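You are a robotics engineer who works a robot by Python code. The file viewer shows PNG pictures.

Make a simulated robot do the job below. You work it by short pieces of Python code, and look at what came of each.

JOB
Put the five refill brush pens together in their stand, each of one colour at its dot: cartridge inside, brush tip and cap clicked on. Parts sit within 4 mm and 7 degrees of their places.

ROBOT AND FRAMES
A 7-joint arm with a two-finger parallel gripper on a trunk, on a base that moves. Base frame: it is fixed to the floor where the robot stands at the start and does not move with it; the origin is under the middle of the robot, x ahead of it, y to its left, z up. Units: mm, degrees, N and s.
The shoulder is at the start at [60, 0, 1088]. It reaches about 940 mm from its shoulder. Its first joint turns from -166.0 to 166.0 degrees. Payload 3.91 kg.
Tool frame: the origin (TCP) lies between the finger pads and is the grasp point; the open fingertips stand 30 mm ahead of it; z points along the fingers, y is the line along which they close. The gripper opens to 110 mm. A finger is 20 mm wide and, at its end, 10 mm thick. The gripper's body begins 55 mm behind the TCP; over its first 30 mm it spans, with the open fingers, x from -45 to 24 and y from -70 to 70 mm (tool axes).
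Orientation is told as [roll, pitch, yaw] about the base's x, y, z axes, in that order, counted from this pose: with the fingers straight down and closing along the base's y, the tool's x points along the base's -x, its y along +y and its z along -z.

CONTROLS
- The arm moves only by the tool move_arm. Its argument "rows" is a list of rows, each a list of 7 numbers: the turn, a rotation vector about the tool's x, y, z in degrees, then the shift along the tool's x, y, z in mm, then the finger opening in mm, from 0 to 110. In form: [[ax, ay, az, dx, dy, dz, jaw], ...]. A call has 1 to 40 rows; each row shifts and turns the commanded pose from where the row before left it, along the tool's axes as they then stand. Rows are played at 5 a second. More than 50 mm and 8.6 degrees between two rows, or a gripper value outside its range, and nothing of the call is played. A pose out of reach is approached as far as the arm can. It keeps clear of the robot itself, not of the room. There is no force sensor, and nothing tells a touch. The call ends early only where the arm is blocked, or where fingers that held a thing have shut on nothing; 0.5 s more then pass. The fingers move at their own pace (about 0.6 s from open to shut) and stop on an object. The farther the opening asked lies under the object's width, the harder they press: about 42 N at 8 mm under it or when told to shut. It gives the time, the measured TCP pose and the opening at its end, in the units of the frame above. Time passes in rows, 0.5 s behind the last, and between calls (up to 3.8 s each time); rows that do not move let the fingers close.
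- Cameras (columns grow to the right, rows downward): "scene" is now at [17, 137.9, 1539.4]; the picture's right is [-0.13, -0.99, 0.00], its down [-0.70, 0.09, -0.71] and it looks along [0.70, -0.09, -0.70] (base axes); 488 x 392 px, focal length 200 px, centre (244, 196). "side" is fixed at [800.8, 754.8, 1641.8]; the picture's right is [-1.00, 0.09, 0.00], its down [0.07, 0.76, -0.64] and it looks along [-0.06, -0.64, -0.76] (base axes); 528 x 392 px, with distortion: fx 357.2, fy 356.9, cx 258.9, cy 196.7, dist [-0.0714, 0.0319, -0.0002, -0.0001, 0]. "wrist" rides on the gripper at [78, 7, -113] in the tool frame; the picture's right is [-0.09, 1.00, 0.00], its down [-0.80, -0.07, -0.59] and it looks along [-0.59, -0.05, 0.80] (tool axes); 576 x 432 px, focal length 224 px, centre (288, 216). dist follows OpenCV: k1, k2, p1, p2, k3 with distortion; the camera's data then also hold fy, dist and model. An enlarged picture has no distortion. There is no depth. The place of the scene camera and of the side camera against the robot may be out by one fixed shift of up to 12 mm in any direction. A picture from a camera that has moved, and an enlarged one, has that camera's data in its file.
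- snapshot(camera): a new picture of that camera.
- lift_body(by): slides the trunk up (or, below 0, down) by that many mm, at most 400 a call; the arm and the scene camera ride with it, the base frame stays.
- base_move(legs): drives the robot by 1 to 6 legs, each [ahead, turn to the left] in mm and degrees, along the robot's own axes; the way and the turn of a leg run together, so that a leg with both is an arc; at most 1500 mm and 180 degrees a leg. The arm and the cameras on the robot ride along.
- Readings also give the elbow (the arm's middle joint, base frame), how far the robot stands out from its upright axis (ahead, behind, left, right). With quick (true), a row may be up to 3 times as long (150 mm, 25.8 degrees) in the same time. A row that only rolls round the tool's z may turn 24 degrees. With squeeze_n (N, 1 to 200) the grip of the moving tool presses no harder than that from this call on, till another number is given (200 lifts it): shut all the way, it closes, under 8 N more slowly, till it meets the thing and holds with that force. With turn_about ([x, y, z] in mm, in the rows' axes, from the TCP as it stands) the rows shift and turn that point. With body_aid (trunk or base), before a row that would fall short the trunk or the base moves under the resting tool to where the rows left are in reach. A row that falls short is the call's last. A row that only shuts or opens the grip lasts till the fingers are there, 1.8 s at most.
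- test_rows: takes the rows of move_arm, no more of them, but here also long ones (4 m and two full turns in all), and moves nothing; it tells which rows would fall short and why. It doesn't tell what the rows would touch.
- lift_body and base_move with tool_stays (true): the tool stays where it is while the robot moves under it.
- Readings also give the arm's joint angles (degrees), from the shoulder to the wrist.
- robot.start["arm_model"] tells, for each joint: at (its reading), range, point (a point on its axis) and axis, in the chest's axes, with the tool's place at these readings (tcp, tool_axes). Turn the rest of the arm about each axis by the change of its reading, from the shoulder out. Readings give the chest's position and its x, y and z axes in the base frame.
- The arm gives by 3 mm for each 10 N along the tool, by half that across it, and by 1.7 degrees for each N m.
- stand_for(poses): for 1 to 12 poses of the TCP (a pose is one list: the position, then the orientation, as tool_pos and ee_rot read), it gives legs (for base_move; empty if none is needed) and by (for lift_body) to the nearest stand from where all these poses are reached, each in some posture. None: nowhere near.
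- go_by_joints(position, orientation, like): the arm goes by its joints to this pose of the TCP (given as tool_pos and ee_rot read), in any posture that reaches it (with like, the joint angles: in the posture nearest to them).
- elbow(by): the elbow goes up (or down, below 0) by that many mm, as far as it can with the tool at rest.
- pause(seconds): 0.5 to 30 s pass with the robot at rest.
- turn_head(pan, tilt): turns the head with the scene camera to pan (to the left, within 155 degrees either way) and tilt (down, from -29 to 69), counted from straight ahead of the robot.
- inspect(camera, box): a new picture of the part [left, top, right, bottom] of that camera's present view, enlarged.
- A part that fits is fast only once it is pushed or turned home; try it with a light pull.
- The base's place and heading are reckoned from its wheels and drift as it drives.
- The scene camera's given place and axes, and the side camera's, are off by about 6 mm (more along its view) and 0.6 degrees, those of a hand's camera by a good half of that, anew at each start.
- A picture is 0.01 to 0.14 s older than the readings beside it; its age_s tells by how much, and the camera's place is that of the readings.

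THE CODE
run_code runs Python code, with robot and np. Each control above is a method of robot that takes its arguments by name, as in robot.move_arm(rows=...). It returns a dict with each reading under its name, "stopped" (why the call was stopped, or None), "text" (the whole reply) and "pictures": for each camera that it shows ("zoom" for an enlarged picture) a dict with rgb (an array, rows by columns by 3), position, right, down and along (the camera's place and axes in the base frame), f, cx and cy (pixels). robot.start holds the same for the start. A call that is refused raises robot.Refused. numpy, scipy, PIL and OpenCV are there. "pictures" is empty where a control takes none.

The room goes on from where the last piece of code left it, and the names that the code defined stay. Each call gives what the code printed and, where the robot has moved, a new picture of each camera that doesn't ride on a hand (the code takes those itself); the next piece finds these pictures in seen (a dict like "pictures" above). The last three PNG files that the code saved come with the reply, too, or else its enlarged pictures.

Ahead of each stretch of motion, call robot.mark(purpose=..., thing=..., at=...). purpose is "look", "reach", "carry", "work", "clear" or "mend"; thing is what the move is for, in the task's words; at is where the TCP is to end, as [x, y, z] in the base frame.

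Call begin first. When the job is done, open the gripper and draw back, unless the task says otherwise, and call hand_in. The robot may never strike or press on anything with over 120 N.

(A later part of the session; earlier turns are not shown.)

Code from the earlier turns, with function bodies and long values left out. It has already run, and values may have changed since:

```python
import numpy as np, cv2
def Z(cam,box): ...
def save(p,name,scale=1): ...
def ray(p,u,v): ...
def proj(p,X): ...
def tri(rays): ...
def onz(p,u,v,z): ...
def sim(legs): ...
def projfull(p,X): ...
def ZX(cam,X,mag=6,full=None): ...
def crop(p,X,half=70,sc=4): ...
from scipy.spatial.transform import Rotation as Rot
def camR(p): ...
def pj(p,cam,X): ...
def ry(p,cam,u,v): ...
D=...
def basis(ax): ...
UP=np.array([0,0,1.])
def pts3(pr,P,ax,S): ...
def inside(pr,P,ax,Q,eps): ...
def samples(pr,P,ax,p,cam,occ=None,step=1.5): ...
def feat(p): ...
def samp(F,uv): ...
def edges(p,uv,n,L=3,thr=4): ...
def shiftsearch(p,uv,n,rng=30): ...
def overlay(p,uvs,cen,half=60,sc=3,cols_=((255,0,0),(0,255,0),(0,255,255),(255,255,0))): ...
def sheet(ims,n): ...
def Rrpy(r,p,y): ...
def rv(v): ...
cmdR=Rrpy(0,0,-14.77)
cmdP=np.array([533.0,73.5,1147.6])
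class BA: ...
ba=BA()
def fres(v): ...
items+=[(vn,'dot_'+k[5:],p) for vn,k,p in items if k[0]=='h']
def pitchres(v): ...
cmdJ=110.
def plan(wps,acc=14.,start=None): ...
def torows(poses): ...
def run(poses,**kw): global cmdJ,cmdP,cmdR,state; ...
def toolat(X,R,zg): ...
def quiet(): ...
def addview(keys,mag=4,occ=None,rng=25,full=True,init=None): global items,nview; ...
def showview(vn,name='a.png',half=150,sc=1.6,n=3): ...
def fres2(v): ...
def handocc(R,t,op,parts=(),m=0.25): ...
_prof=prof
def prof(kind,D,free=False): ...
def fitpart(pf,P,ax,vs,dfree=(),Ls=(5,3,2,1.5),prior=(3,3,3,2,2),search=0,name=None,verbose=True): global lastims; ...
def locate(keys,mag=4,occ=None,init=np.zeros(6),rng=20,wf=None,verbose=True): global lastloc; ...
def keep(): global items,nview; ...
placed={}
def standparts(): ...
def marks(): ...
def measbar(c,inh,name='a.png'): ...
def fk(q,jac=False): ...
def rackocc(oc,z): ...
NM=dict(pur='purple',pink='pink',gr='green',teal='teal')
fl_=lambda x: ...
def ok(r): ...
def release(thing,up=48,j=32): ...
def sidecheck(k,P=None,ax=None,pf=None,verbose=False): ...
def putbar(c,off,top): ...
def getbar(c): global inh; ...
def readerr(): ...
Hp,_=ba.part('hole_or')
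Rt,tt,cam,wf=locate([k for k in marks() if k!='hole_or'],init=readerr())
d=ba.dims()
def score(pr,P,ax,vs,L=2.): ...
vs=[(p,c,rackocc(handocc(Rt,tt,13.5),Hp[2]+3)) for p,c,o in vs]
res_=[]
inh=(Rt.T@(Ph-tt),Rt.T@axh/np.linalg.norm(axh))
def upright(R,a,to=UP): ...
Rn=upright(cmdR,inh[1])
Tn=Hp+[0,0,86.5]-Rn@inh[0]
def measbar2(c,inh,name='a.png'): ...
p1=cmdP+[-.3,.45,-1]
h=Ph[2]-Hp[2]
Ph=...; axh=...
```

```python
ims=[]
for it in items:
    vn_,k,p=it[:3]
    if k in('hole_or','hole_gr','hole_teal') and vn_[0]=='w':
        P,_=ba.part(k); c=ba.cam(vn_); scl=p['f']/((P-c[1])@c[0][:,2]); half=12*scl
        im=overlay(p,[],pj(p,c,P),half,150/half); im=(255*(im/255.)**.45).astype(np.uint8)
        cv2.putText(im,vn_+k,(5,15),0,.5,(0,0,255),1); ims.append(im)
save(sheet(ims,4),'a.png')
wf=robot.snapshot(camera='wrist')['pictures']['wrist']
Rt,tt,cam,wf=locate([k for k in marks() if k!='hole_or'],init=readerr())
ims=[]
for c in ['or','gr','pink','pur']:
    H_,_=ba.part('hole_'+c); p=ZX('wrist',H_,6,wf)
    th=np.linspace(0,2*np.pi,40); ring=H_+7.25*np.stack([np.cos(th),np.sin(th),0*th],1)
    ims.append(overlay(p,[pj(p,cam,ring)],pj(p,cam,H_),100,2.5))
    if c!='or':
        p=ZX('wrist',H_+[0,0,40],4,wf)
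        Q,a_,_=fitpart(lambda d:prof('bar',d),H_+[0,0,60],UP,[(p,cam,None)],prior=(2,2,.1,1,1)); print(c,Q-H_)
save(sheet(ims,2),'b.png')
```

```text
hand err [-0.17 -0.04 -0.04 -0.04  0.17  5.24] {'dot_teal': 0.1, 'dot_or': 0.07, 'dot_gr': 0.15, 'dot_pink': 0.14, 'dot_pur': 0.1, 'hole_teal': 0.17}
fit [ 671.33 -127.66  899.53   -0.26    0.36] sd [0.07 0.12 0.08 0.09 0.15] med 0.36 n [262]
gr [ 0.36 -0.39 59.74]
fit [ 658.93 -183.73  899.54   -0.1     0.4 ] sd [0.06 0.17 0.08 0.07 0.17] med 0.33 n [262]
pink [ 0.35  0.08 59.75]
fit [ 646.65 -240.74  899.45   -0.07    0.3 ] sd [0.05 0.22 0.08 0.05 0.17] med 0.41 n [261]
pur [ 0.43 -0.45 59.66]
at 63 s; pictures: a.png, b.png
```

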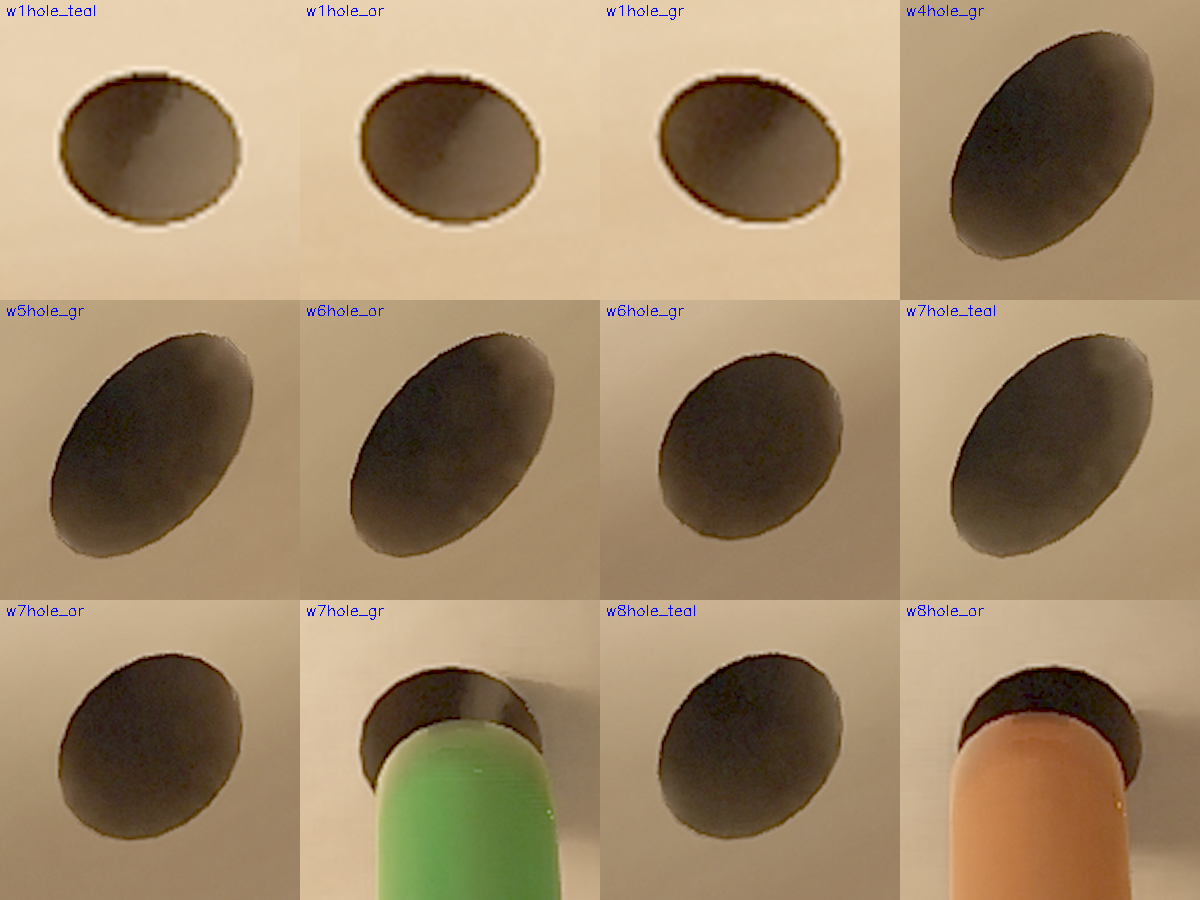

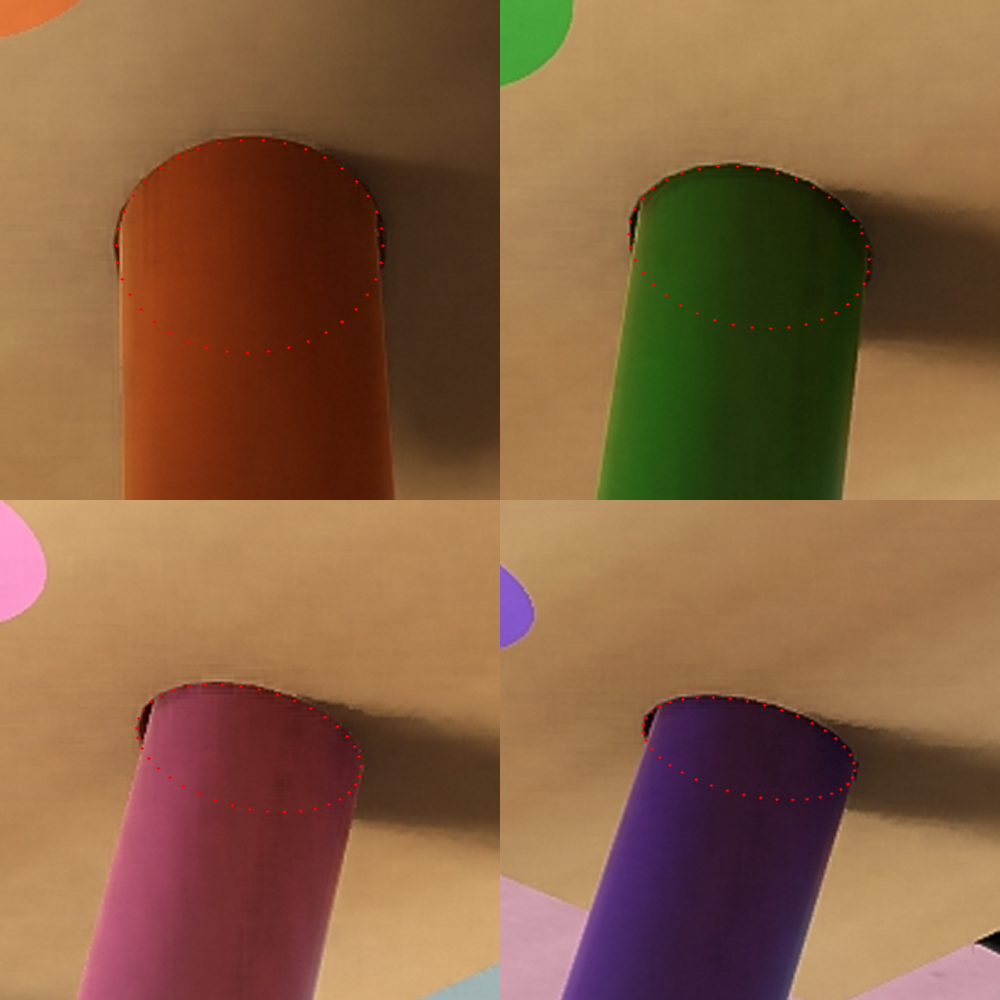

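```python
p0=cmdP.copy()
ps=[(p0+o,cmdR.copy(),0.) for o in np.array([[0,0,2.5],[.1,-.1,4.3],[.25,-.25,4.3],[.4,-.4,4.0],[.45,-.45,3.0],[.45,-.45,1.5]])]
r=run(ps)
Ph,axh=measbar2('or',inh); h=Ph[2]-Hp[2]
```

```text
rows 6 t 64.1 cmd [677.59 -65.87 910.89] read-cmd [ 0.11 -2.23  0.51] [ 0.04  0.08 -0.14] open 12.5 stopped None chest z 1087.4
hand err [ 0.03  0.02 -0.05  0.28 -0.33 -0.  ] {'dot_teal': 0.07, 'dot_or': 0.07, 'dot_gr': 0.12, 'dot_pink': 0.16, 'dot_pur': 0.07, 'hole_teal': 0.1}
fit [683.97 -71.32 919.67   0.1   -0.09] sd [0.1  0.1  0.07 0.09 0.09] med 0.27 n [79, 166, 44]
foot-hole [  0.4   -0.47 -12.11] top-hole [ 0.56 -0.62 79.89] in tool [-10.76  -0.    -5.  ]
at 64 s; pictures: scene, side, a.png
```

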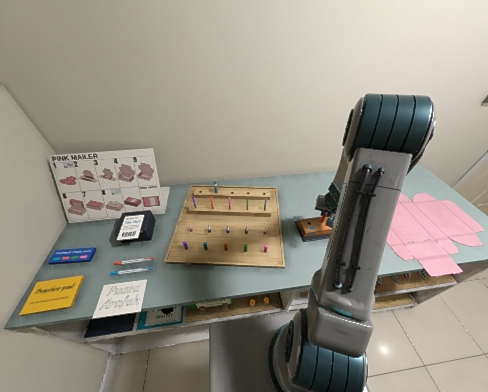

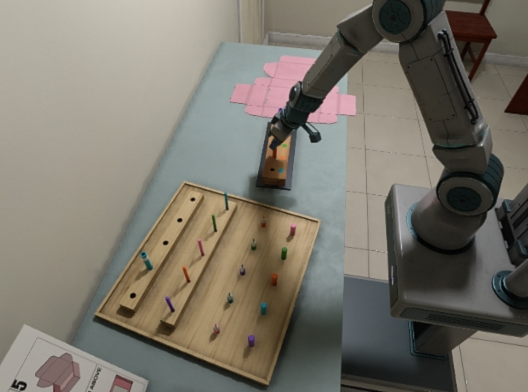

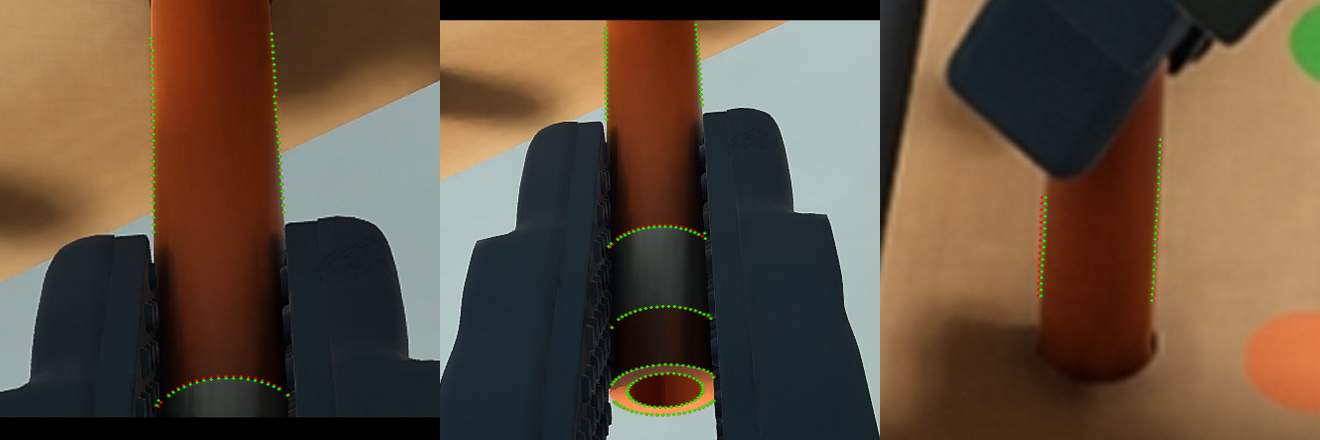

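```python
r=run(plan([dict(p=cmdP-[.1,-.1,h-64],v=7),dict(p=cmdP-[.1,-.1,h-59.4],v=4)]))
Ph,axh=measbar2('or',inh)
# refine: dots get their own height, the band its own radius
def part(s,k,v=None):
    v=v or s.v; kd=k.split('_')[0]; z=v['z'+{'tip':'tray','cap':'tray'}.get(kd,kd)][0]
    ax=np.r_[np.radians(v['a_'+k]),1] if 'a_'+k in v else UP
    return np.r_[v[k][:2],z],ax
def deps(s,o):
    k=o['k'];kd=k.split('_')[0]; L={'bar':'b','car':'c','tip':'t','cap':'k','hole':'h','dot':'d'}[kd]
    return [q for q in s.v if q in('c_'+o['vn'],k,'a_'+k,'z'+{'tip':'tray','cap':'tray'}.get(kd,kd),'bias_'+o['p']['cam']) or (q=='he' and s.base[o['vn']][2]) or q.startswith('D'+L)]
BA.part=part;BA.deps=deps; ba.add('zdot',ba.v['zhole'].copy(),30)
D['bRw']=7.05; ba.add('DbRw',7.05,.5)
def prof(kind,D,free=False):
    if kind=='bar':
        lo=[(D['btr'],-D['bL'],2),(D['bR'],-D['bL']+D['bt'],2)] if free else [(D['bR'],-50,0)]
        return lo+[(D['bR'],-D['bw2']-.01,0),(D['bRw'],-D['bw2'],1),(D['bRw'],-D['bw1'],0),(D['bR'],-D['bw1']+.01,1),(D['bR'],0,1),(D['bri'],0,1)]
    return _prof(kind,D,free)
for L in (2,1.5): ba.measure(items,L); ba.solve(3)
print({k:ba.v[k] for k in ba.v if k[0] in 'zD' or k[:4] in('he','fing','bias','hole','c_si')})
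for k in ba.v:
    if k[:3]=='c_w': print(k,ba.v[k])
Ph,axh=measbar2('or',inh)
```

```text
rows 4 t 65.2 cmd [677.49 -65.77 890.4 ] read-cmd [ 0.71 -1.63  0.2 ] [ 0.12 -0.11  0.14] open 12.5 stopped None chest z 1087.5
hand err [ 0.03 -0.04 -0.08 -0.14 -0.34  0.32] {'dot_teal': 0.08, 'dot_or': 0.05, 'dot_gr': 0.12, 'dot_pink': 0.15, 'dot_pur': 0.08, 'hole_teal': 0.17}
fit [683.92 -71.69 899.17  -0.33   0.23] sd [0.12 0.11 0.09 0.11 0.11] med 0.16 n [38, 143]
foot-hole [  1.04  -1.35 -32.62] top-hole [ 0.51 -0.99 59.38] in tool [-11.22  -0.05  -4.43]
{'c_side': array([ 0.1 ,  0.14,  0.73, -0.25,  2.69, -8.29]), 'he': array([ 0.59,  0.29, -0.07,  2.18,  0.45,  1.49]), 'bias_scene': array([-0.19]), 'bias_side': array([-0.18]), 'bias_wrist': array([-0.08]), 'hole_teal': array([695.83, -14.18]), 'hole_or': array([683.42, -70.76]), 'hole_gr': array([ 670.98, -127.34]), 'hole_pink': array([ 658.57, -183.87]), 'hole_pur': array([ 646.2 , -240.37]), 'zbar': array([899.55]), 'zcar': array([905.25]), 'ztray': array([807.45]), 'zhole': array([839.68]), 'DbR': array([6.98]), 'Dbri': array([4.67]), 'Dbw1': array([8.18]), 'Dbw2': array([20.19]), 'DcR': array([4.]), 'DtR': array([6.94]), 'DtH': array([18.2]), 'DtwR': array([5.31]), 'DtwH': array([27.7]), 'DtnR': array([2.6]), 'DtnH': array([36.17]), 'DtL': array([47.53]), 'DkR': array([7.19]), 'DkL': array([43.21]), 'Dkr': array([5.36]), 'DhR': array([7.27]), 'DdR': array([8.98]), 'fing': array([ 9.65, 55.73, 29.98]), 'zdot': array([839.95]), 'DbRw': array([7.12])}
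c_w1 [ 0.   -0.07 -0.06  0.07  0.73  0.39]
c_w2 [-0.07  0.08 -0.23 -0.96 -1.33  0.17]
c_w3 [-0.09  0.06  0.    0.4   0.55  0.76]
c_w4 [-0.21  0.12  0.12 -0.38 -0.86  0.22]
c_w5 [ 0.13 -0.    0.07 -0.06  0.13  0.55]
c_w6 [ 0.   -0.08  0.07  0.23 -0.33 -1.52]
c_w7 [ 0.05  0.08  0.11  0.68  1.2  -0.47]
c_w8 [ 0.04 -0.09  0.06 -0.15 -1.35 -0.55]
hand err [ 0.07  0.04 -0.06 -0.14 -0.39  0.39] {'dot_teal': 0.09, 'dot_or': 0.07, 'dot_gr': 0.12, 'dot_pink': 0.16, 'dot_pur': 0.06, 'hole_teal': 0.17}
fit [683.73 -71.5  899.39  -0.15   0.14] sd [0.11 0.11 0.09 0.12 0.11] med 0.15 n [36, 143, 4]
foot-hole [  0.55  -0.96 -32.28] top-hole [ 0.31 -0.74 59.72] in tool [-11.     0.01  -4.71]
at 65 s; pictures: scene, side, a.png
```

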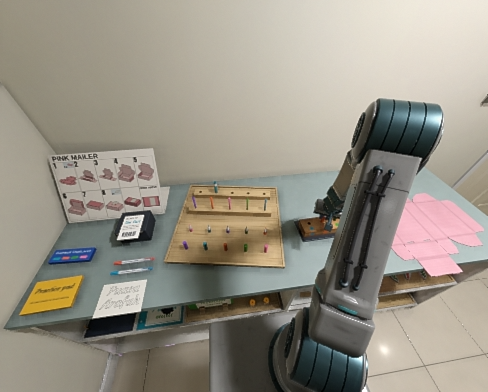

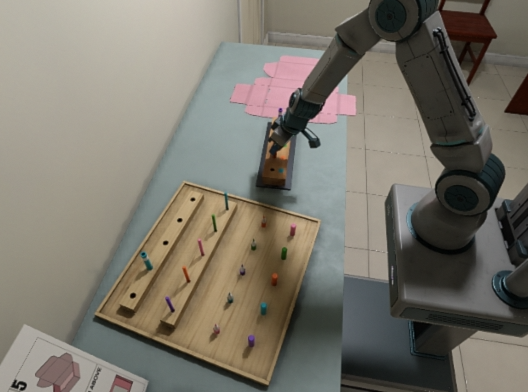

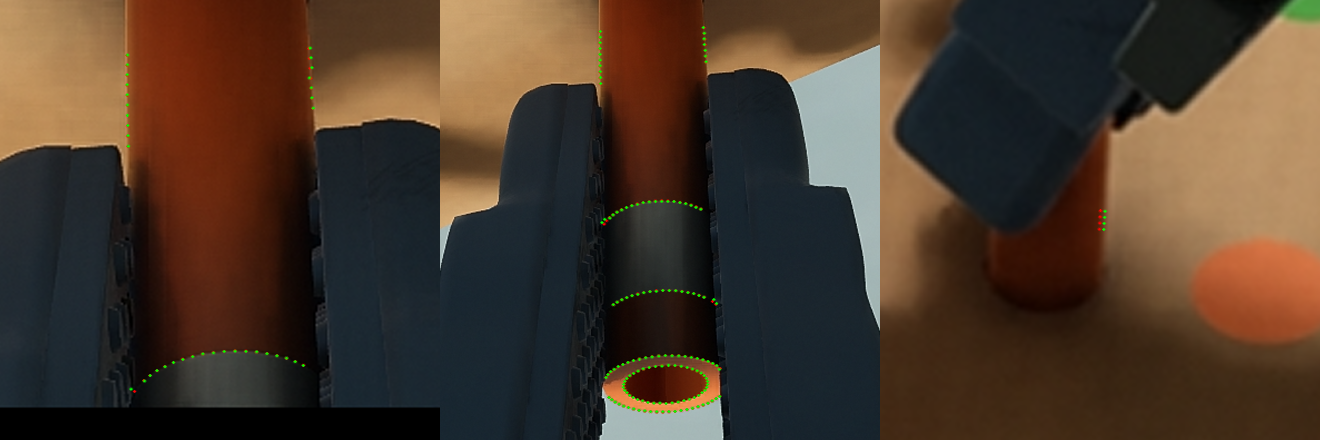

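```python
release('orange barrel',up=58); placed['or']=60
off,top=getbar('teal')
```

```text
rows 6 t 67.1 cmd [677.49 -65.77 948.4 ] read-cmd [-0.19 -2.63 -1.6 ] [ 0.12 -0.11  0.14] open 31.6 stopped None chest z 1087.6
side check bar_teal [-0.17 -0.28 -0.  ] [-0.07  0.28]
rows 20 t 72.2 cmd [1033.13  299.81  899.58] read-cmd [-0.03 -3.81  1.22] [ 0.19 -0.02 -0.03] open 12.6 stopped None chest z 1087.2
rows 20 t 76.5 cmd [691.44 -10.67 938.93] read-cmd [ 3.76 -2.93 -0.13] [ 0.01 -0.14  0.03] open 12.5 stopped None chest z 1087.3
hand err [ 0.01 -0.15  0.03  2.28 -1.   -0.13] {'dot_teal': 0.11, 'dot_or': 0.08, 'dot_gr': 0.16, 'dot_pink': 0.15, 'dot_pur': 0.06, 'hole_teal': 0.26}
fit [698.31 -15.49 937.58  -0.05  -0.3 ] sd [0.06 0.05 0.05 0.04 0.04] med 0.25 n [142, 203, 133]
foot-hole [ 2.56 -0.84  5.9 ] top-hole [ 2.48 -1.31 97.9 ] in tool [-5.2   0.01  3.2 ]
at 76 s; pictures: scene, side, a.png
```

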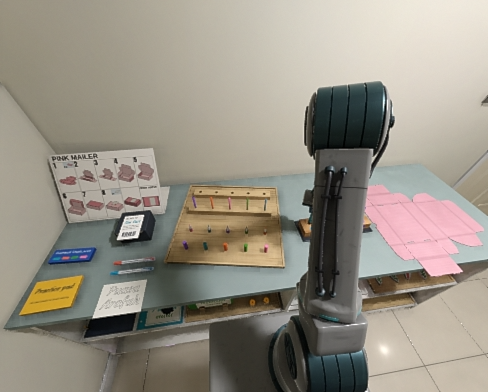

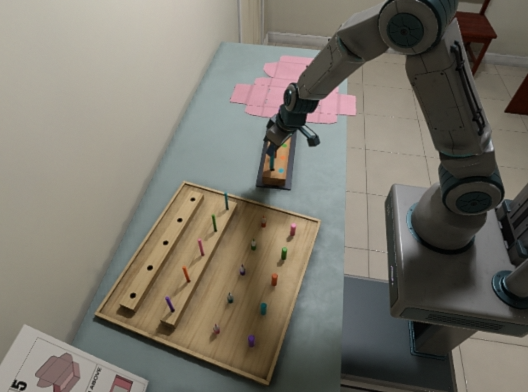

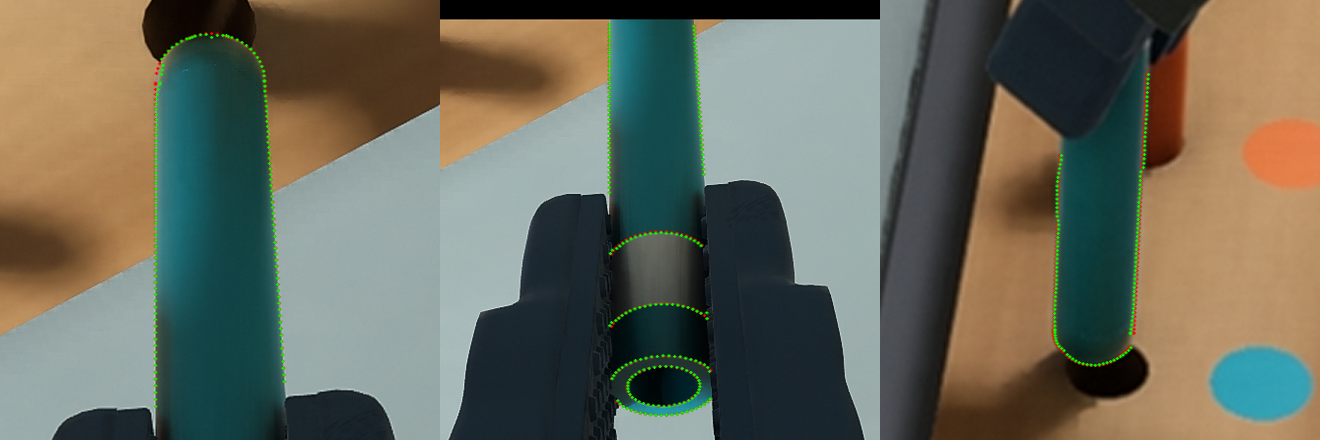

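```python
e=lastloc[2].copy(); keep()
corr=-(off[:2]-0.6*e[3:5])+[.15,-.15]; print(corr)
r=run(plan([dict(p=cmdP+np.r_[corr,-(off[2]-1.5)],v=2)]))
off,Ph,axh,inh=measbar('teal',inh)
```

```text
[-1.05  0.09]
rows 3 t 77.2 cmd [690.39 -10.58 934.52] read-cmd [ 2.71 -1.62 -0.22] [-0.13 -0.15  0.1 ] open 12.5 stopped None chest z 1087.3
hand err [-0.03 -0.09  0.06  1.74 -0.39  0.3 ] {'dot_teal': 0.08, 'dot_or': 0.08, 'dot_gr': 0.15, 'dot_pink': 0.14, 'dot_pur': 0.07}
fit [697.07 -15.13 933.24  -0.15  -0.14] sd [0.06 0.06 0.06 0.05 0.05] med 0.27 n [144, 201, 130]
foot-hole [ 1.69 -0.82  1.62] top-hole [ 1.44 -1.04 93.62] in tool [-5.52 -0.03  3.7 ]
at 77 s; pictures: scene, side, a.png
```

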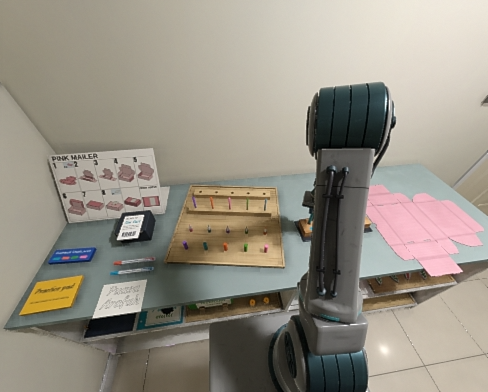

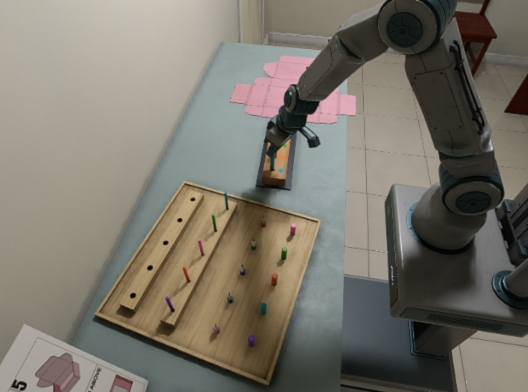

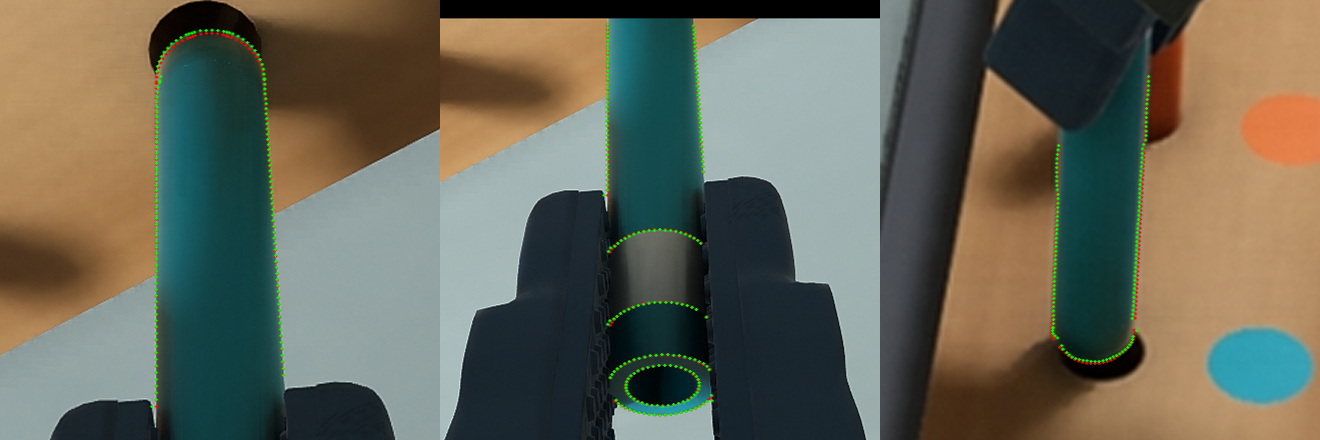

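```python
p1=cmdP+[-1.25,.45,-.8]
r=run(plan([dict(p=p1,v=1.2),dict(p=p1+[0,0,-6],v=3)]))
Ph,axh=measbar2('teal',inh)
```

```text
rows 4 t 78.4 cmd [689.14 -10.13 927.72] read-cmd [ 1.66 -2.57  0.48] [ 0.09 -0.33  0.1 ] open 12.5 stopped None chest z 1087.3
hand err [ 0.08 -0.12  0.02  1.1  -0.73  0.08] {'dot_teal': 0.1, 'dot_or': 0.09, 'dot_gr': 0.18, 'dot_pink': 0.14, 'dot_pur': 0.09}
fit [694.9  -14.75 926.5   -0.28  -0.12] sd [0.09 0.09 0.08 0.08 0.08] med 0.2 n [113, 202, 83]
foot-hole [-0.27 -0.47 -5.13] top-hole [-0.72 -0.66 86.87] in tool [-5.25  0.    3.3 ]
at 78 s; pictures: scene, side, a.png
```

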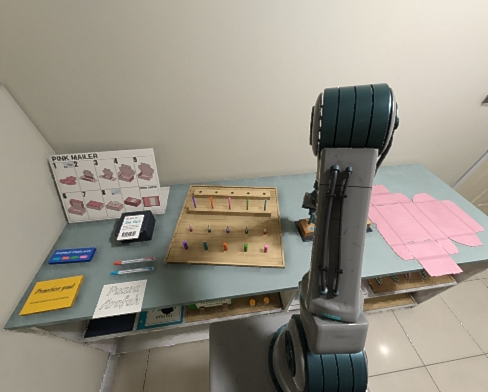

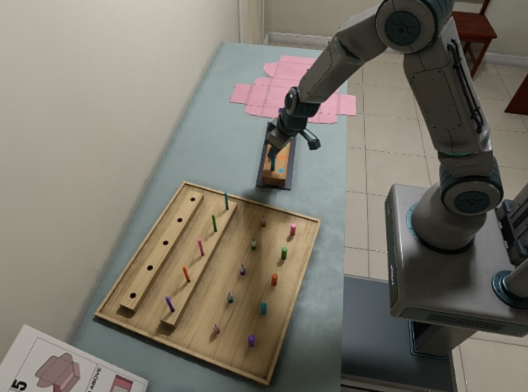

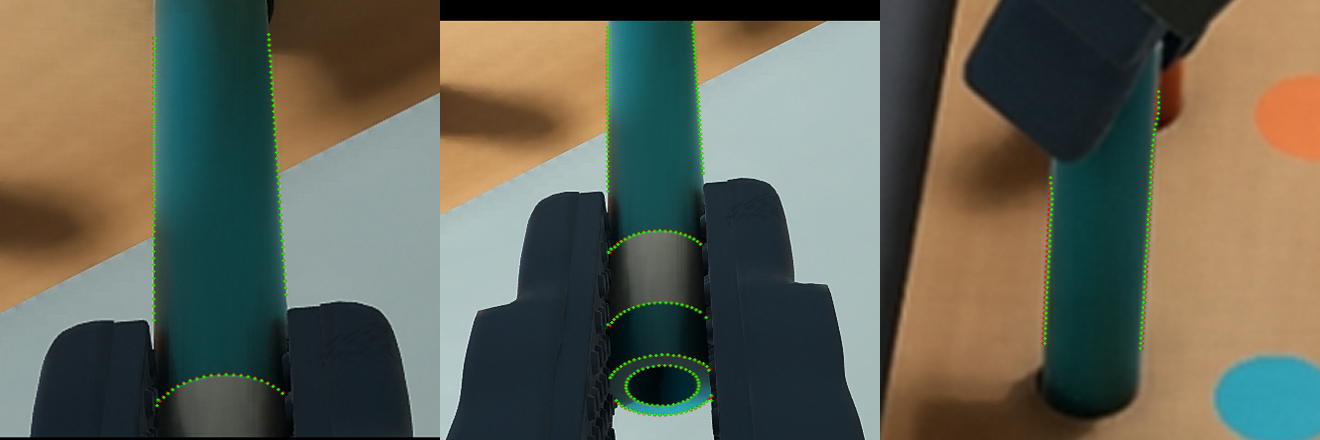

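```python
Hp,_=ba.part('hole_teal')
p1=cmdP+[.55,.3,-2]
r=run(plan([dict(p=p1,v=2),dict(p=p1+[.1,0,-4.5],v=2)]))
Ph,axh=measbar2('teal',inh); h=Ph[2]-Hp[2]
if h<82:
    o=Ph-Hp-[.2,-.2,0]
    r=run(plan([dict(p=cmdP-[o[0]*.5,o[1]*.5,h-64],v=7),dict(p=cmdP-[o[0]*.5,o[1]*.5,h-59.4],v=4)]))
    Ph,axh=measbar2('teal',inh)
```

```text
rows 4 t 79.6 cmd [689.79  -9.83 921.22] read-cmd [ 2.61 -2.97 -0.32] [ 0.08 -0.2   0.07] open 12.5 stopped None chest z 1087.3
hand err [-0.   -0.07  0.04  0.99 -0.76  0.02] {'dot_teal': 0.12, 'dot_or': 0.08, 'dot_gr': 0.15, 'dot_pink': 0.18, 'dot_pur': 0.08}
fit [695.54 -14.58 919.84  -0.19  -0.07] sd [0.08 0.08 0.08 0.09 0.09] med 0.21 n [100, 202, 70]
foot-hole [  0.22  -0.37 -11.79] top-hole [-0.08 -0.48 80.21] in tool [-5.35 -0.    3.44]
rows 4 t 80.7 cmd [689.93  -9.69 900.41] read-cmd [ 1.47 -1.01  0.09] [-0.05 -0.35  0.07] open 12.5 stopped None chest z 1087.3
hand err [-0.11 -0.13  0.01  0.61 -0.1   0.57] {'dot_teal': 0.13, 'dot_or': 0.09, 'dot_gr': 0.18, 'dot_pink': 0.13, 'dot_pur': 0.08}
fit [695.29 -13.74 899.61  -0.37   0.15] sd [0.09 0.09 0.09 0.11 0.11] med 0.25 n [60, 169, 26]
foot-hole [  0.27   0.11 -32.02] top-hole [-0.33  0.35 59.98] in tool [-5.33  0.02  3.42]
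at 81 s; pictures: scene, side, a.png
```

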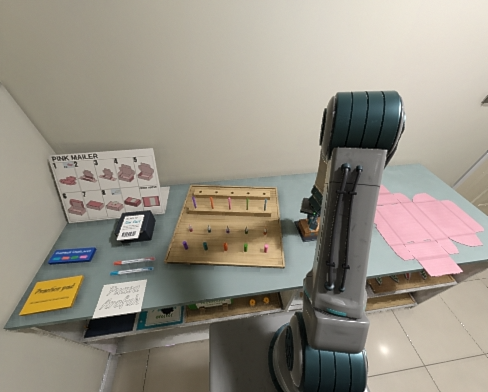

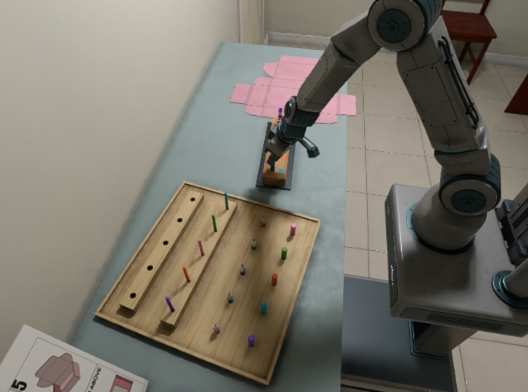

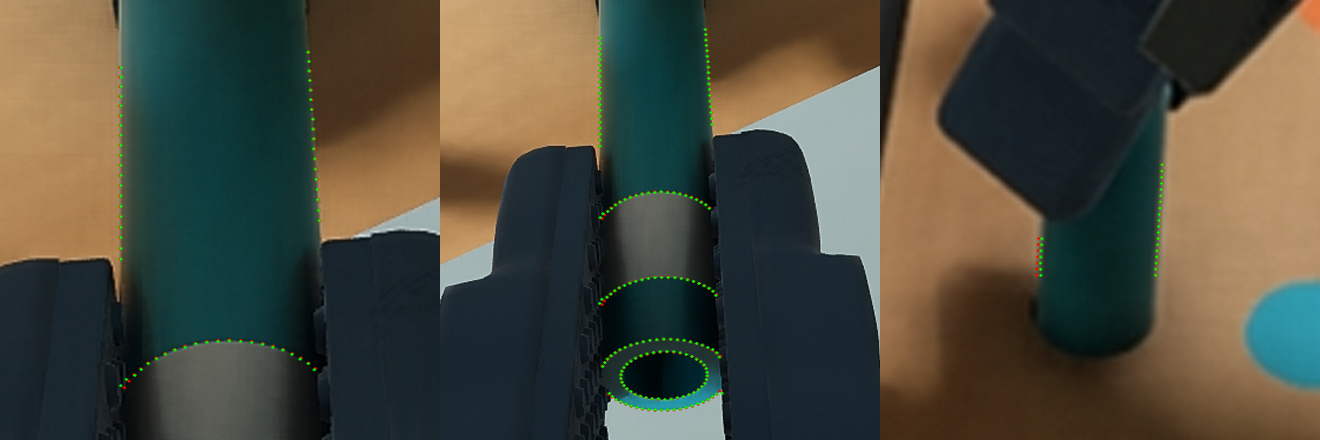

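```python
D.update(cL=97.8)
_prof2=prof
def prof(kind,D,free=False):
    if kind=='car' and free: return [(D['cR']-.7,-D['cL'],2),(D['cR'],-D['cL']+1,2),(D['cR'],-1,2),(D['cR']-.7,0,2)]
    return _prof2(kind,D,free)
YC={'pur':-5,'or':-10,'pink':-15,'gr':-20,'teal':-25}
bartop={}
def fitbar(c,cam,wf,oc,ps_=None,verbose=False):
    H_,_=ba.part('hole_'+c)
    vs=[(ZX('wrist',H_+[0,0,45],6,wf),cam,oc),(ps_ or ZX('side',H_+[0,0,70],6),ba.cam('side'),oc)]
    Q,a_,_=fitpart(lambda d:prof('bar',d),H_+[0,0,60],UP,vs,prior=(1,1,.1,.4,.4),Ls=(4,2.5,1.5),verbose=verbose)
    print('barrel top-hole',Q-H_,np.degrees(a_[:2])); bartop[c]=(Q,a_); return Q,a_
def others(c): return [([(7.3,0,0),(7.3,h,0)],ba.part('hole_'+k)[0],UP) for k,h in placed.items() if k!=c]
def meascar(c,search=3,dfree=(),name='a.png',inside_=False):
    global inh
    d=ba.dims(); e=readerr(); Pn=cmdP+e[3:]+cmdR@inh[0]; an=cmdR@inh[1]; pf=lambda d:prof('car',d,True)
    Rt,tt,cam,wf=locate(marks(),mag=6,rng=30,init=e,occ=handocc(cmdR,cmdP+e[3:],7,[(pf(d),Pn,an)]+standparts()))
    Pn=tt+Rt@inh[0]; an=Rt@inh[1]; H_,_=ba.part('hole_'+c); oc=handocc(Rt,tt,7.6,others(c))
    if inside_: oc=rackocc(oc,H_[2]+62)
    ps_=ZX('side',H_+[0,0,85],6)
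    vs=[(ZX('wrist',Pn-[0,0,45],6,wf),cam,oc),(ps_,ba.cam('side'),oc)]
    Ph,axh,dd=fitpart(pf,Pn,an,vs,dfree,search=search); im=list(lastims); d.update(dd)
    Q,a_=fitbar(c,cam,wf,handocc(Rt,tt,7.6,others(c)+[(pf(d),Ph,axh)]),ps_)
    save(sheet(im+lastims,4),name)
    off=Ph-axh*d['cL']-Q; inh=(Rt.T@(Ph-tt),Rt.T@axh)
    print('foot-barrel',off,'top-barrel',Ph-Q,'in tool',inh[0])
    return off,Ph-Q
def getcar(c):
    global inh
    Pb,_=ba.part('car_'+c); Q,_=sidecheck('car_'+c); assert np.linalg.norm(Q-Pb)<2
    Rg=Rrpy(0,0,YC[c]); G=toolat(Pb-[0,0,14],Rg,30)
    robot.mark(purpose='reach',thing=NM[c]+' cartridge',at=fl_(G))
    u=(G-cmdP)*[1,1,0]; u/=np.linalg.norm(u); A=cmdP+u*40; A[2]=max(A[2]+10,985)
    ps=plan([dict(p=A,b=40,j=28),dict(p=G+[0,0,68],R=Rg,b=25),dict(p=G+[0,0,10],v=25),dict(p=G,v=8)])
    ps+=[(G,Rg,28.),(G,Rg,0.)]
    r=run(ps,squeeze_n=15); ok(r); assert 5<r['opening']<9
    dz=r['tool_pos'][2]-G[2]
    inh=(Rg.T@(Pb-G-[0,0,dz]),Rg.T@UP)
    Hp,_=ba.part('hole_'+c); Rs=Rrpy(0,0,-48); T=Hp+[0,0,60+98+7]-Rs@inh[0]-[.3,-.3,0]
    robot.mark(purpose='carry',thing=NM[c]+' cartridge',at=fl_(Hp+[0,0,92]))
    ps=plan([dict(p=G+[0,0,32],v=18),dict(p=G+[0,0,132],b=30),dict(p=T+[0,0,32],R=Rs,b=18),dict(p=T+[0,0,6],v=20),dict(p=T,v=4)])
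    r=run(ps); ok(r)
release('teal barrel'); placed['teal']=60
getcar('pur')
off,top=meascar('pur',dfree=('cL',))
wf=robot.snapshot(camera='wrist')['pictures']['wrist']; save(ZX('wrist',bartop['pur'][0]+[0,0,20],6,wf),'b.png',2)
```

```text
rows 5 t 82.4 cmd [689.93  -9.69 948.41] read-cmd [-0.83 -2.11 -0.61] [-0.06 -0.21  0.03] open 31.5 stopped None chest z 1087.3
side check car_pur [-0.59  0.38  0.  ] [-0.01 -0.05]
rows 20 t 87.9 cmd [972.06 417.97 921.2 ] read-cmd [ 0.44 -0.77 -1.1 ] [-0.02 -0.2  -0.1 ] open 6.4 stopped None chest z 1087.2
rows 25 t 93.4 cmd [ 645.68 -239.99 1019.53] read-cmd [ 0.72 -4.91 -1.23] [-0.21  0.08  0.2 ] open 6.3 stopped None chest z 1087.9
hand err [-0.09  0.01  0.2  -0.24 -1.13 -0.35] {'dot_gr': 0.12, 'dot_pink': 0.08, 'dot_pur': 0.07}
fit [ 645.2  -240.65 1004.49    0.35   -0.01   97.71] sd [0.06 0.1  1.67 0.05 0.08 1.66] med 0.19 n [152, 162]
barrel top-hole [ 0.13 -0.1  60.07] [-0.21 -0.02]
foot-barrel [-1.51 -0.24  7.09] top-barrel [ -0.91  -0.26 104.79] in tool [ 0.53  0.16 14.69]
at 93 s; pictures: scene, side, a.png, b.png
```

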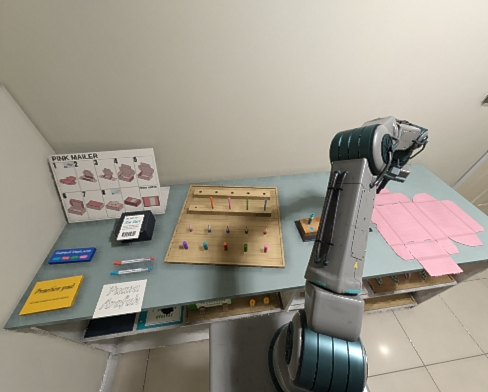

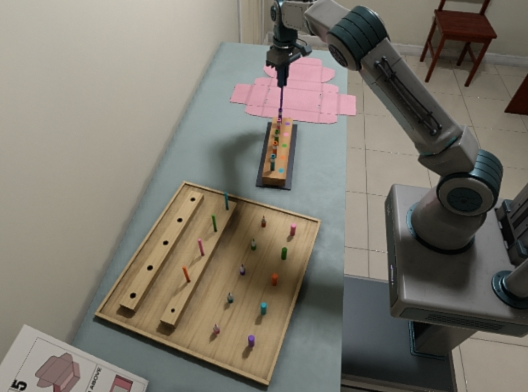

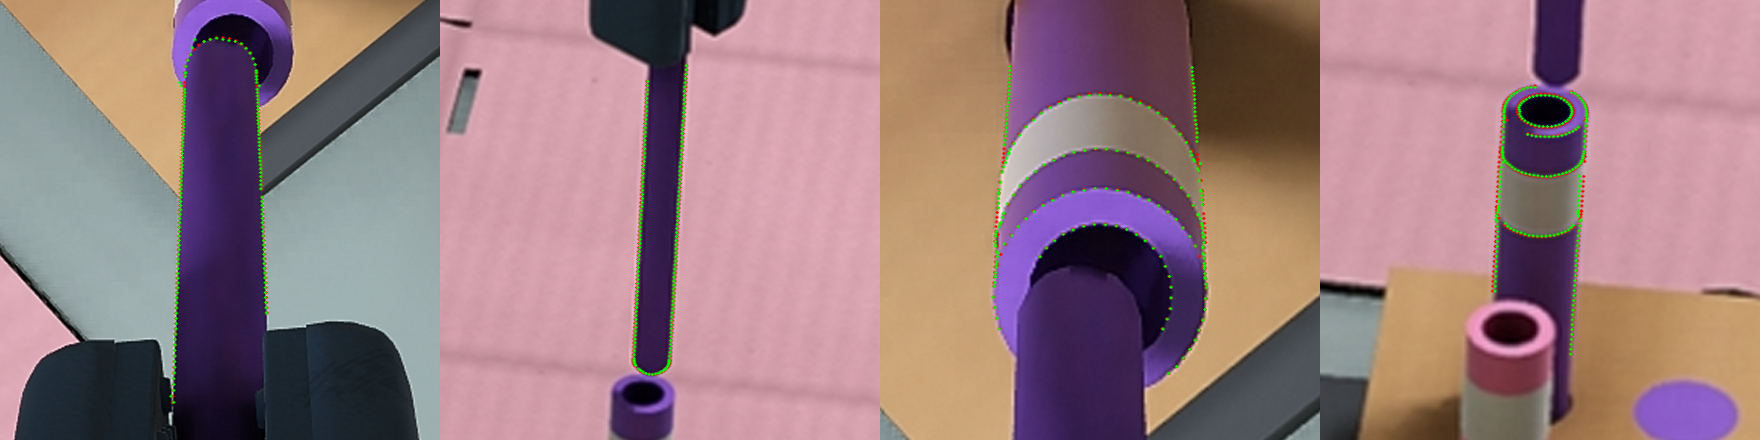

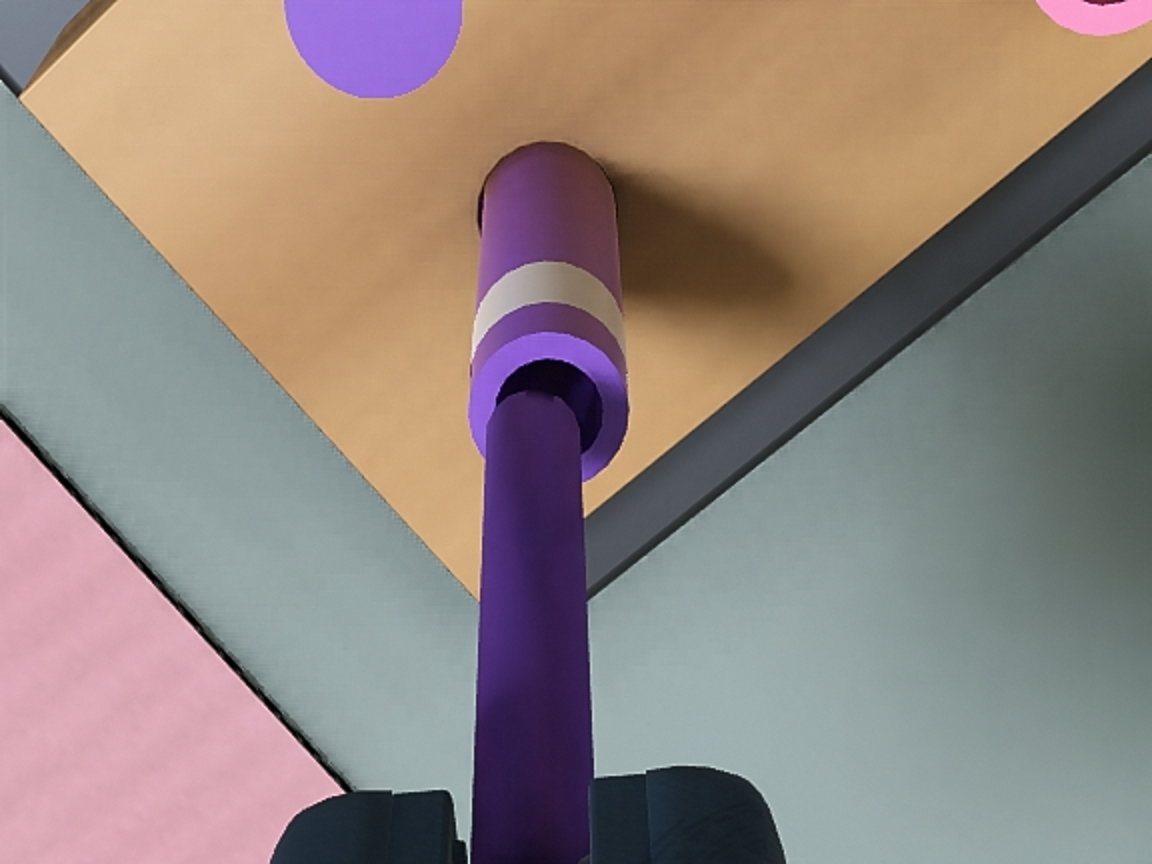

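```python
def startcar(c,off):
    e=lastloc[2]; corr=-(off[:2]-0.3*(e[3:5]-[.3,-.3]))
    p1=cmdP+np.r_[corr,-(off[2]-2)]
    r=run(plan([dict(p=p1,v=3),dict(p=p1+[0,0,-6],v=3)])); ok(r)
    return meascar(c,search=0,inside_=True,name='b.png')
keep()
off,top=startcar('pur',off)
```

```text
rows 4 t 94.5 cmd [ 647.03 -240.01 1008.45] read-cmd [-0.53 -2.39 -1.05] [-0.21  0.08  0.2 ] open 6.3 stopped None chest z 1087.9
hand err [-0.05  0.01  0.19 -0.07 -0.21 -1.08] {'dot_gr': 0.1, 'dot_pink': 0.11, 'dot_pur': 0.06}
fit [ 646.67 -239.68  992.67    0.35   -0.08] sd [0.07 0.12 3.   0.07 0.12] med 0.22 n [114, 128]
barrel top-hole [ 0.09 -0.12 60.04] [-0.25 -0.02]
foot-barrel [ 0.04  0.69 -4.89] top-barrel [ 0.63  0.56 92.91] in tool [ 0.6   0.16 14.69]
at 95 s; pictures: scene, side, b.png
```

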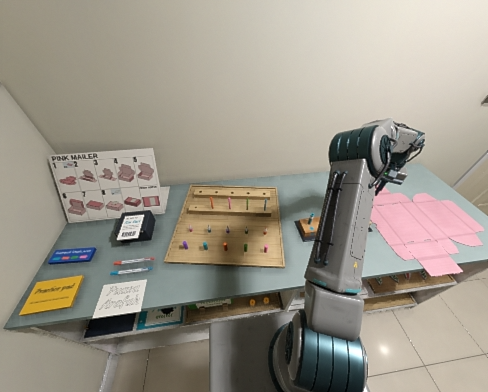

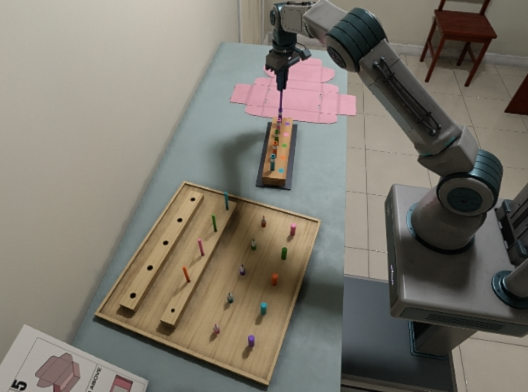

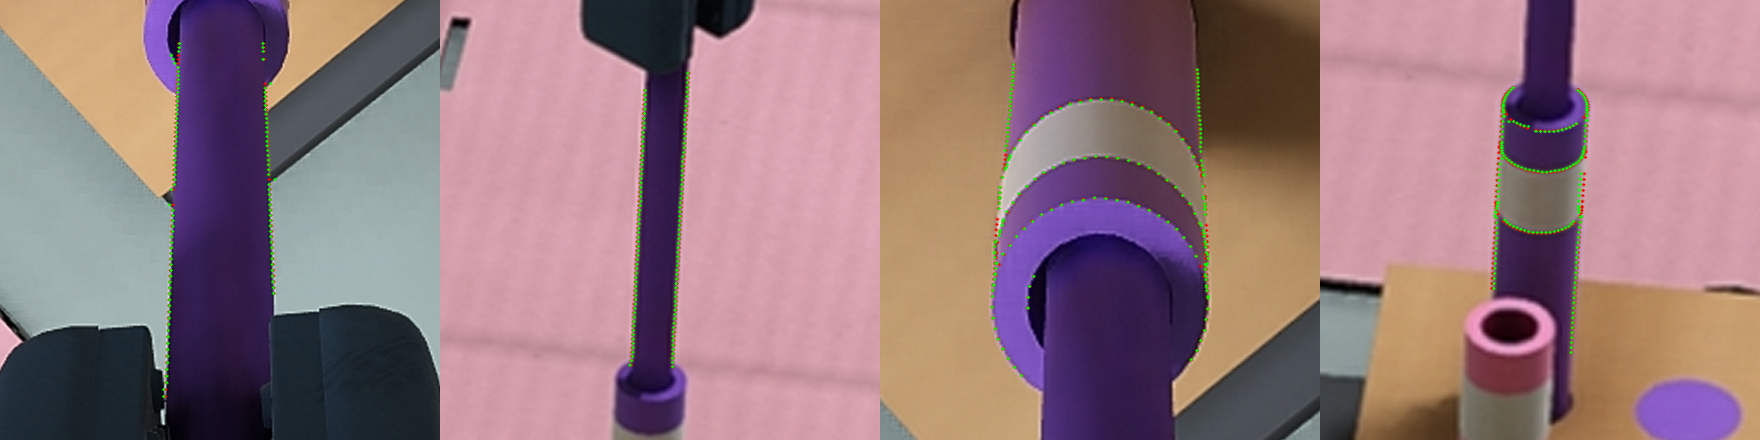

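```python
def sinkcar(c,off,top,split=False):
    zt_=cmdP[2]+lastloc[2][5]-30; dz=zt_-bartop[c][0][2]-2.5; p0=cmdP.copy()
    A=p0-[off[0],off[1],12]; B=p0-[.7*top[0]+.3*off[0],.7*top[1]+.3*off[1],dz]
    if split:
        r=run(plan([dict(p=A,v=6)])); ok(r); assert readerr()[5]<3
        r=run(plan([dict(p=B+[0,0,8],v=14),dict(p=B,v=5)]))
    else: r=run(plan([dict(p=A,v=6),dict(p=B+[0,0,8],v=14),dict(p=B,v=5)]))
    ok(r); assert readerr()[5]<4
sinkcar('pur',off,top,True)
wf=robot.snapshot(camera='wrist')['pictures']['wrist']; a=ZX('wrist',bartop['pur'][0]+[0,0,0],5,wf); b=ZX('side',bartop['pur'][0],10)
save(a,'a.png',1.5); save(b,'b.png',1.5)
```

```text
rows 3 t 95.4 cmd [ 646.99 -240.69  996.45] read-cmd [ 1.01 -2.71  0.65] [-0.13  0.15  0.2 ] open 6.3 stopped None chest z 1087.9
rows 7 t 97.3 cmd [ 646.57 -240.6   933.35] read-cmd [-0.17 -2.2  -0.85] [-0.21  0.08  0.3 ] open 6.3 stopped None chest z 1087.7
at 97 s; pictures: scene, side, a.png, b.png
```

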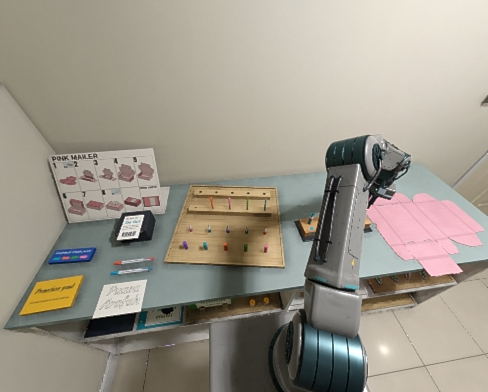

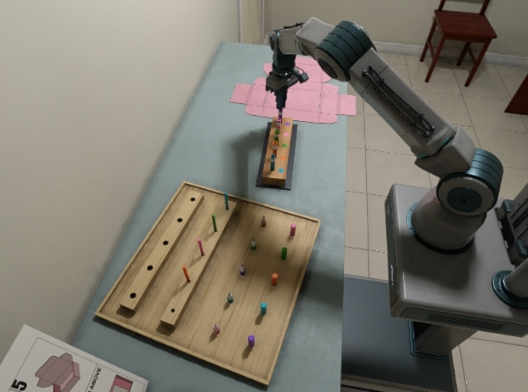

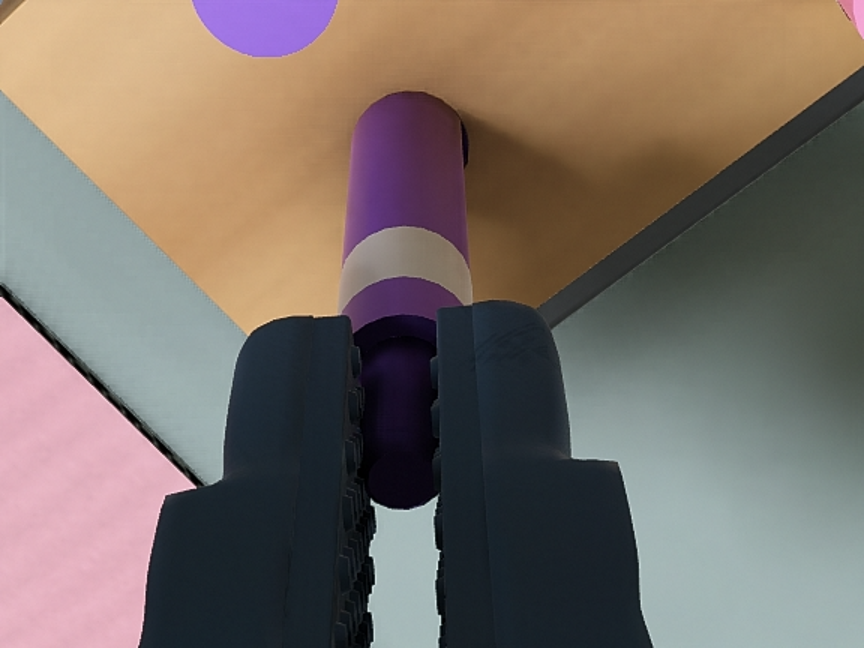

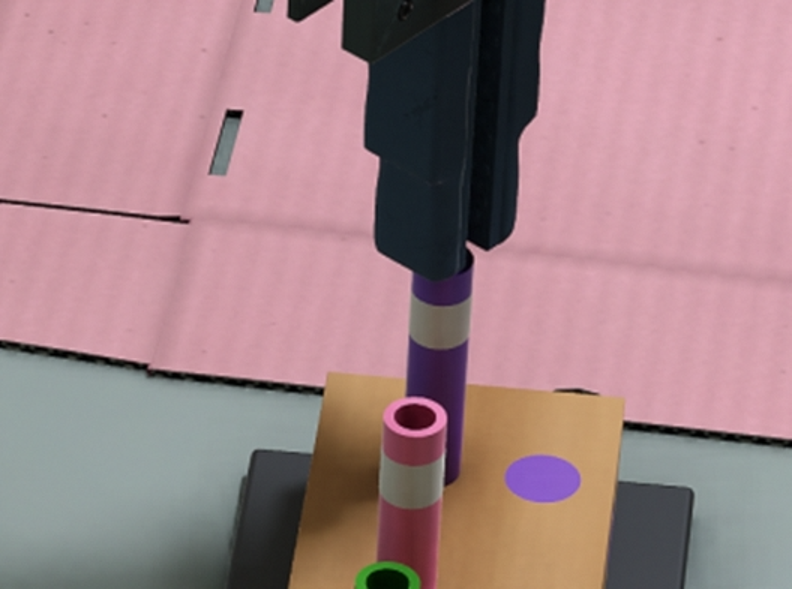

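```python
def carheight(c,name='c.png'):
    Rt,tt,cam,wf=locate(marks(),mag=5,init=readerr(),occ=handocc(cmdR,cmdP,cmdJ,standparts()),verbose=False); H_,_=ba.part('hole_'+c); d=ba.dims()
    oc=rackocc(handocc(Rt,tt,cmdJ,others(c)),H_[2]+61)
    vs=[(ZX('wrist',H_+[0,0,60],6,wf),cam,oc),(ZX('side',H_+[0,0,70],6),ba.cam('side'),oc)]
    pf=lambda d:[(d['cR'],-9,0),(d['cR'],-1,2),(d['cR']-.7,0,1)]; rs=[]
    for h in np.arange(66,80,1.5):
        P_,a_,_=fitpart(pf,H_+[0,0,h],UP,vs,prior=(1,1,3,.2,.2),verbose=False,Ls=(4,2,1.5)); rs.append((score(pf(d),P_,a_,vs),P_,list(lastims)))
    s,P_,im=max(rs,key=lambda x:x[0]); print('cartridge top-hole',P_-H_,round(s)); save(sheet(im,2),name); placed[c]=P_[2]-H_[2]
    return P_
release('purple cartridge',up=38,j=28)
P_=carheight('pur')
```

```text
rows 5 t 99.0 cmd [ 646.57 -240.6   971.35] read-cmd [-0.87 -2.7   0.45] [-0.13  0.15 -0.3 ] open 28.4 stopped None chest z 1087.7
cartridge top-hole [-1.21 -0.8  73.33] 43
at 99 s; pictures: scene, side, c.png
```

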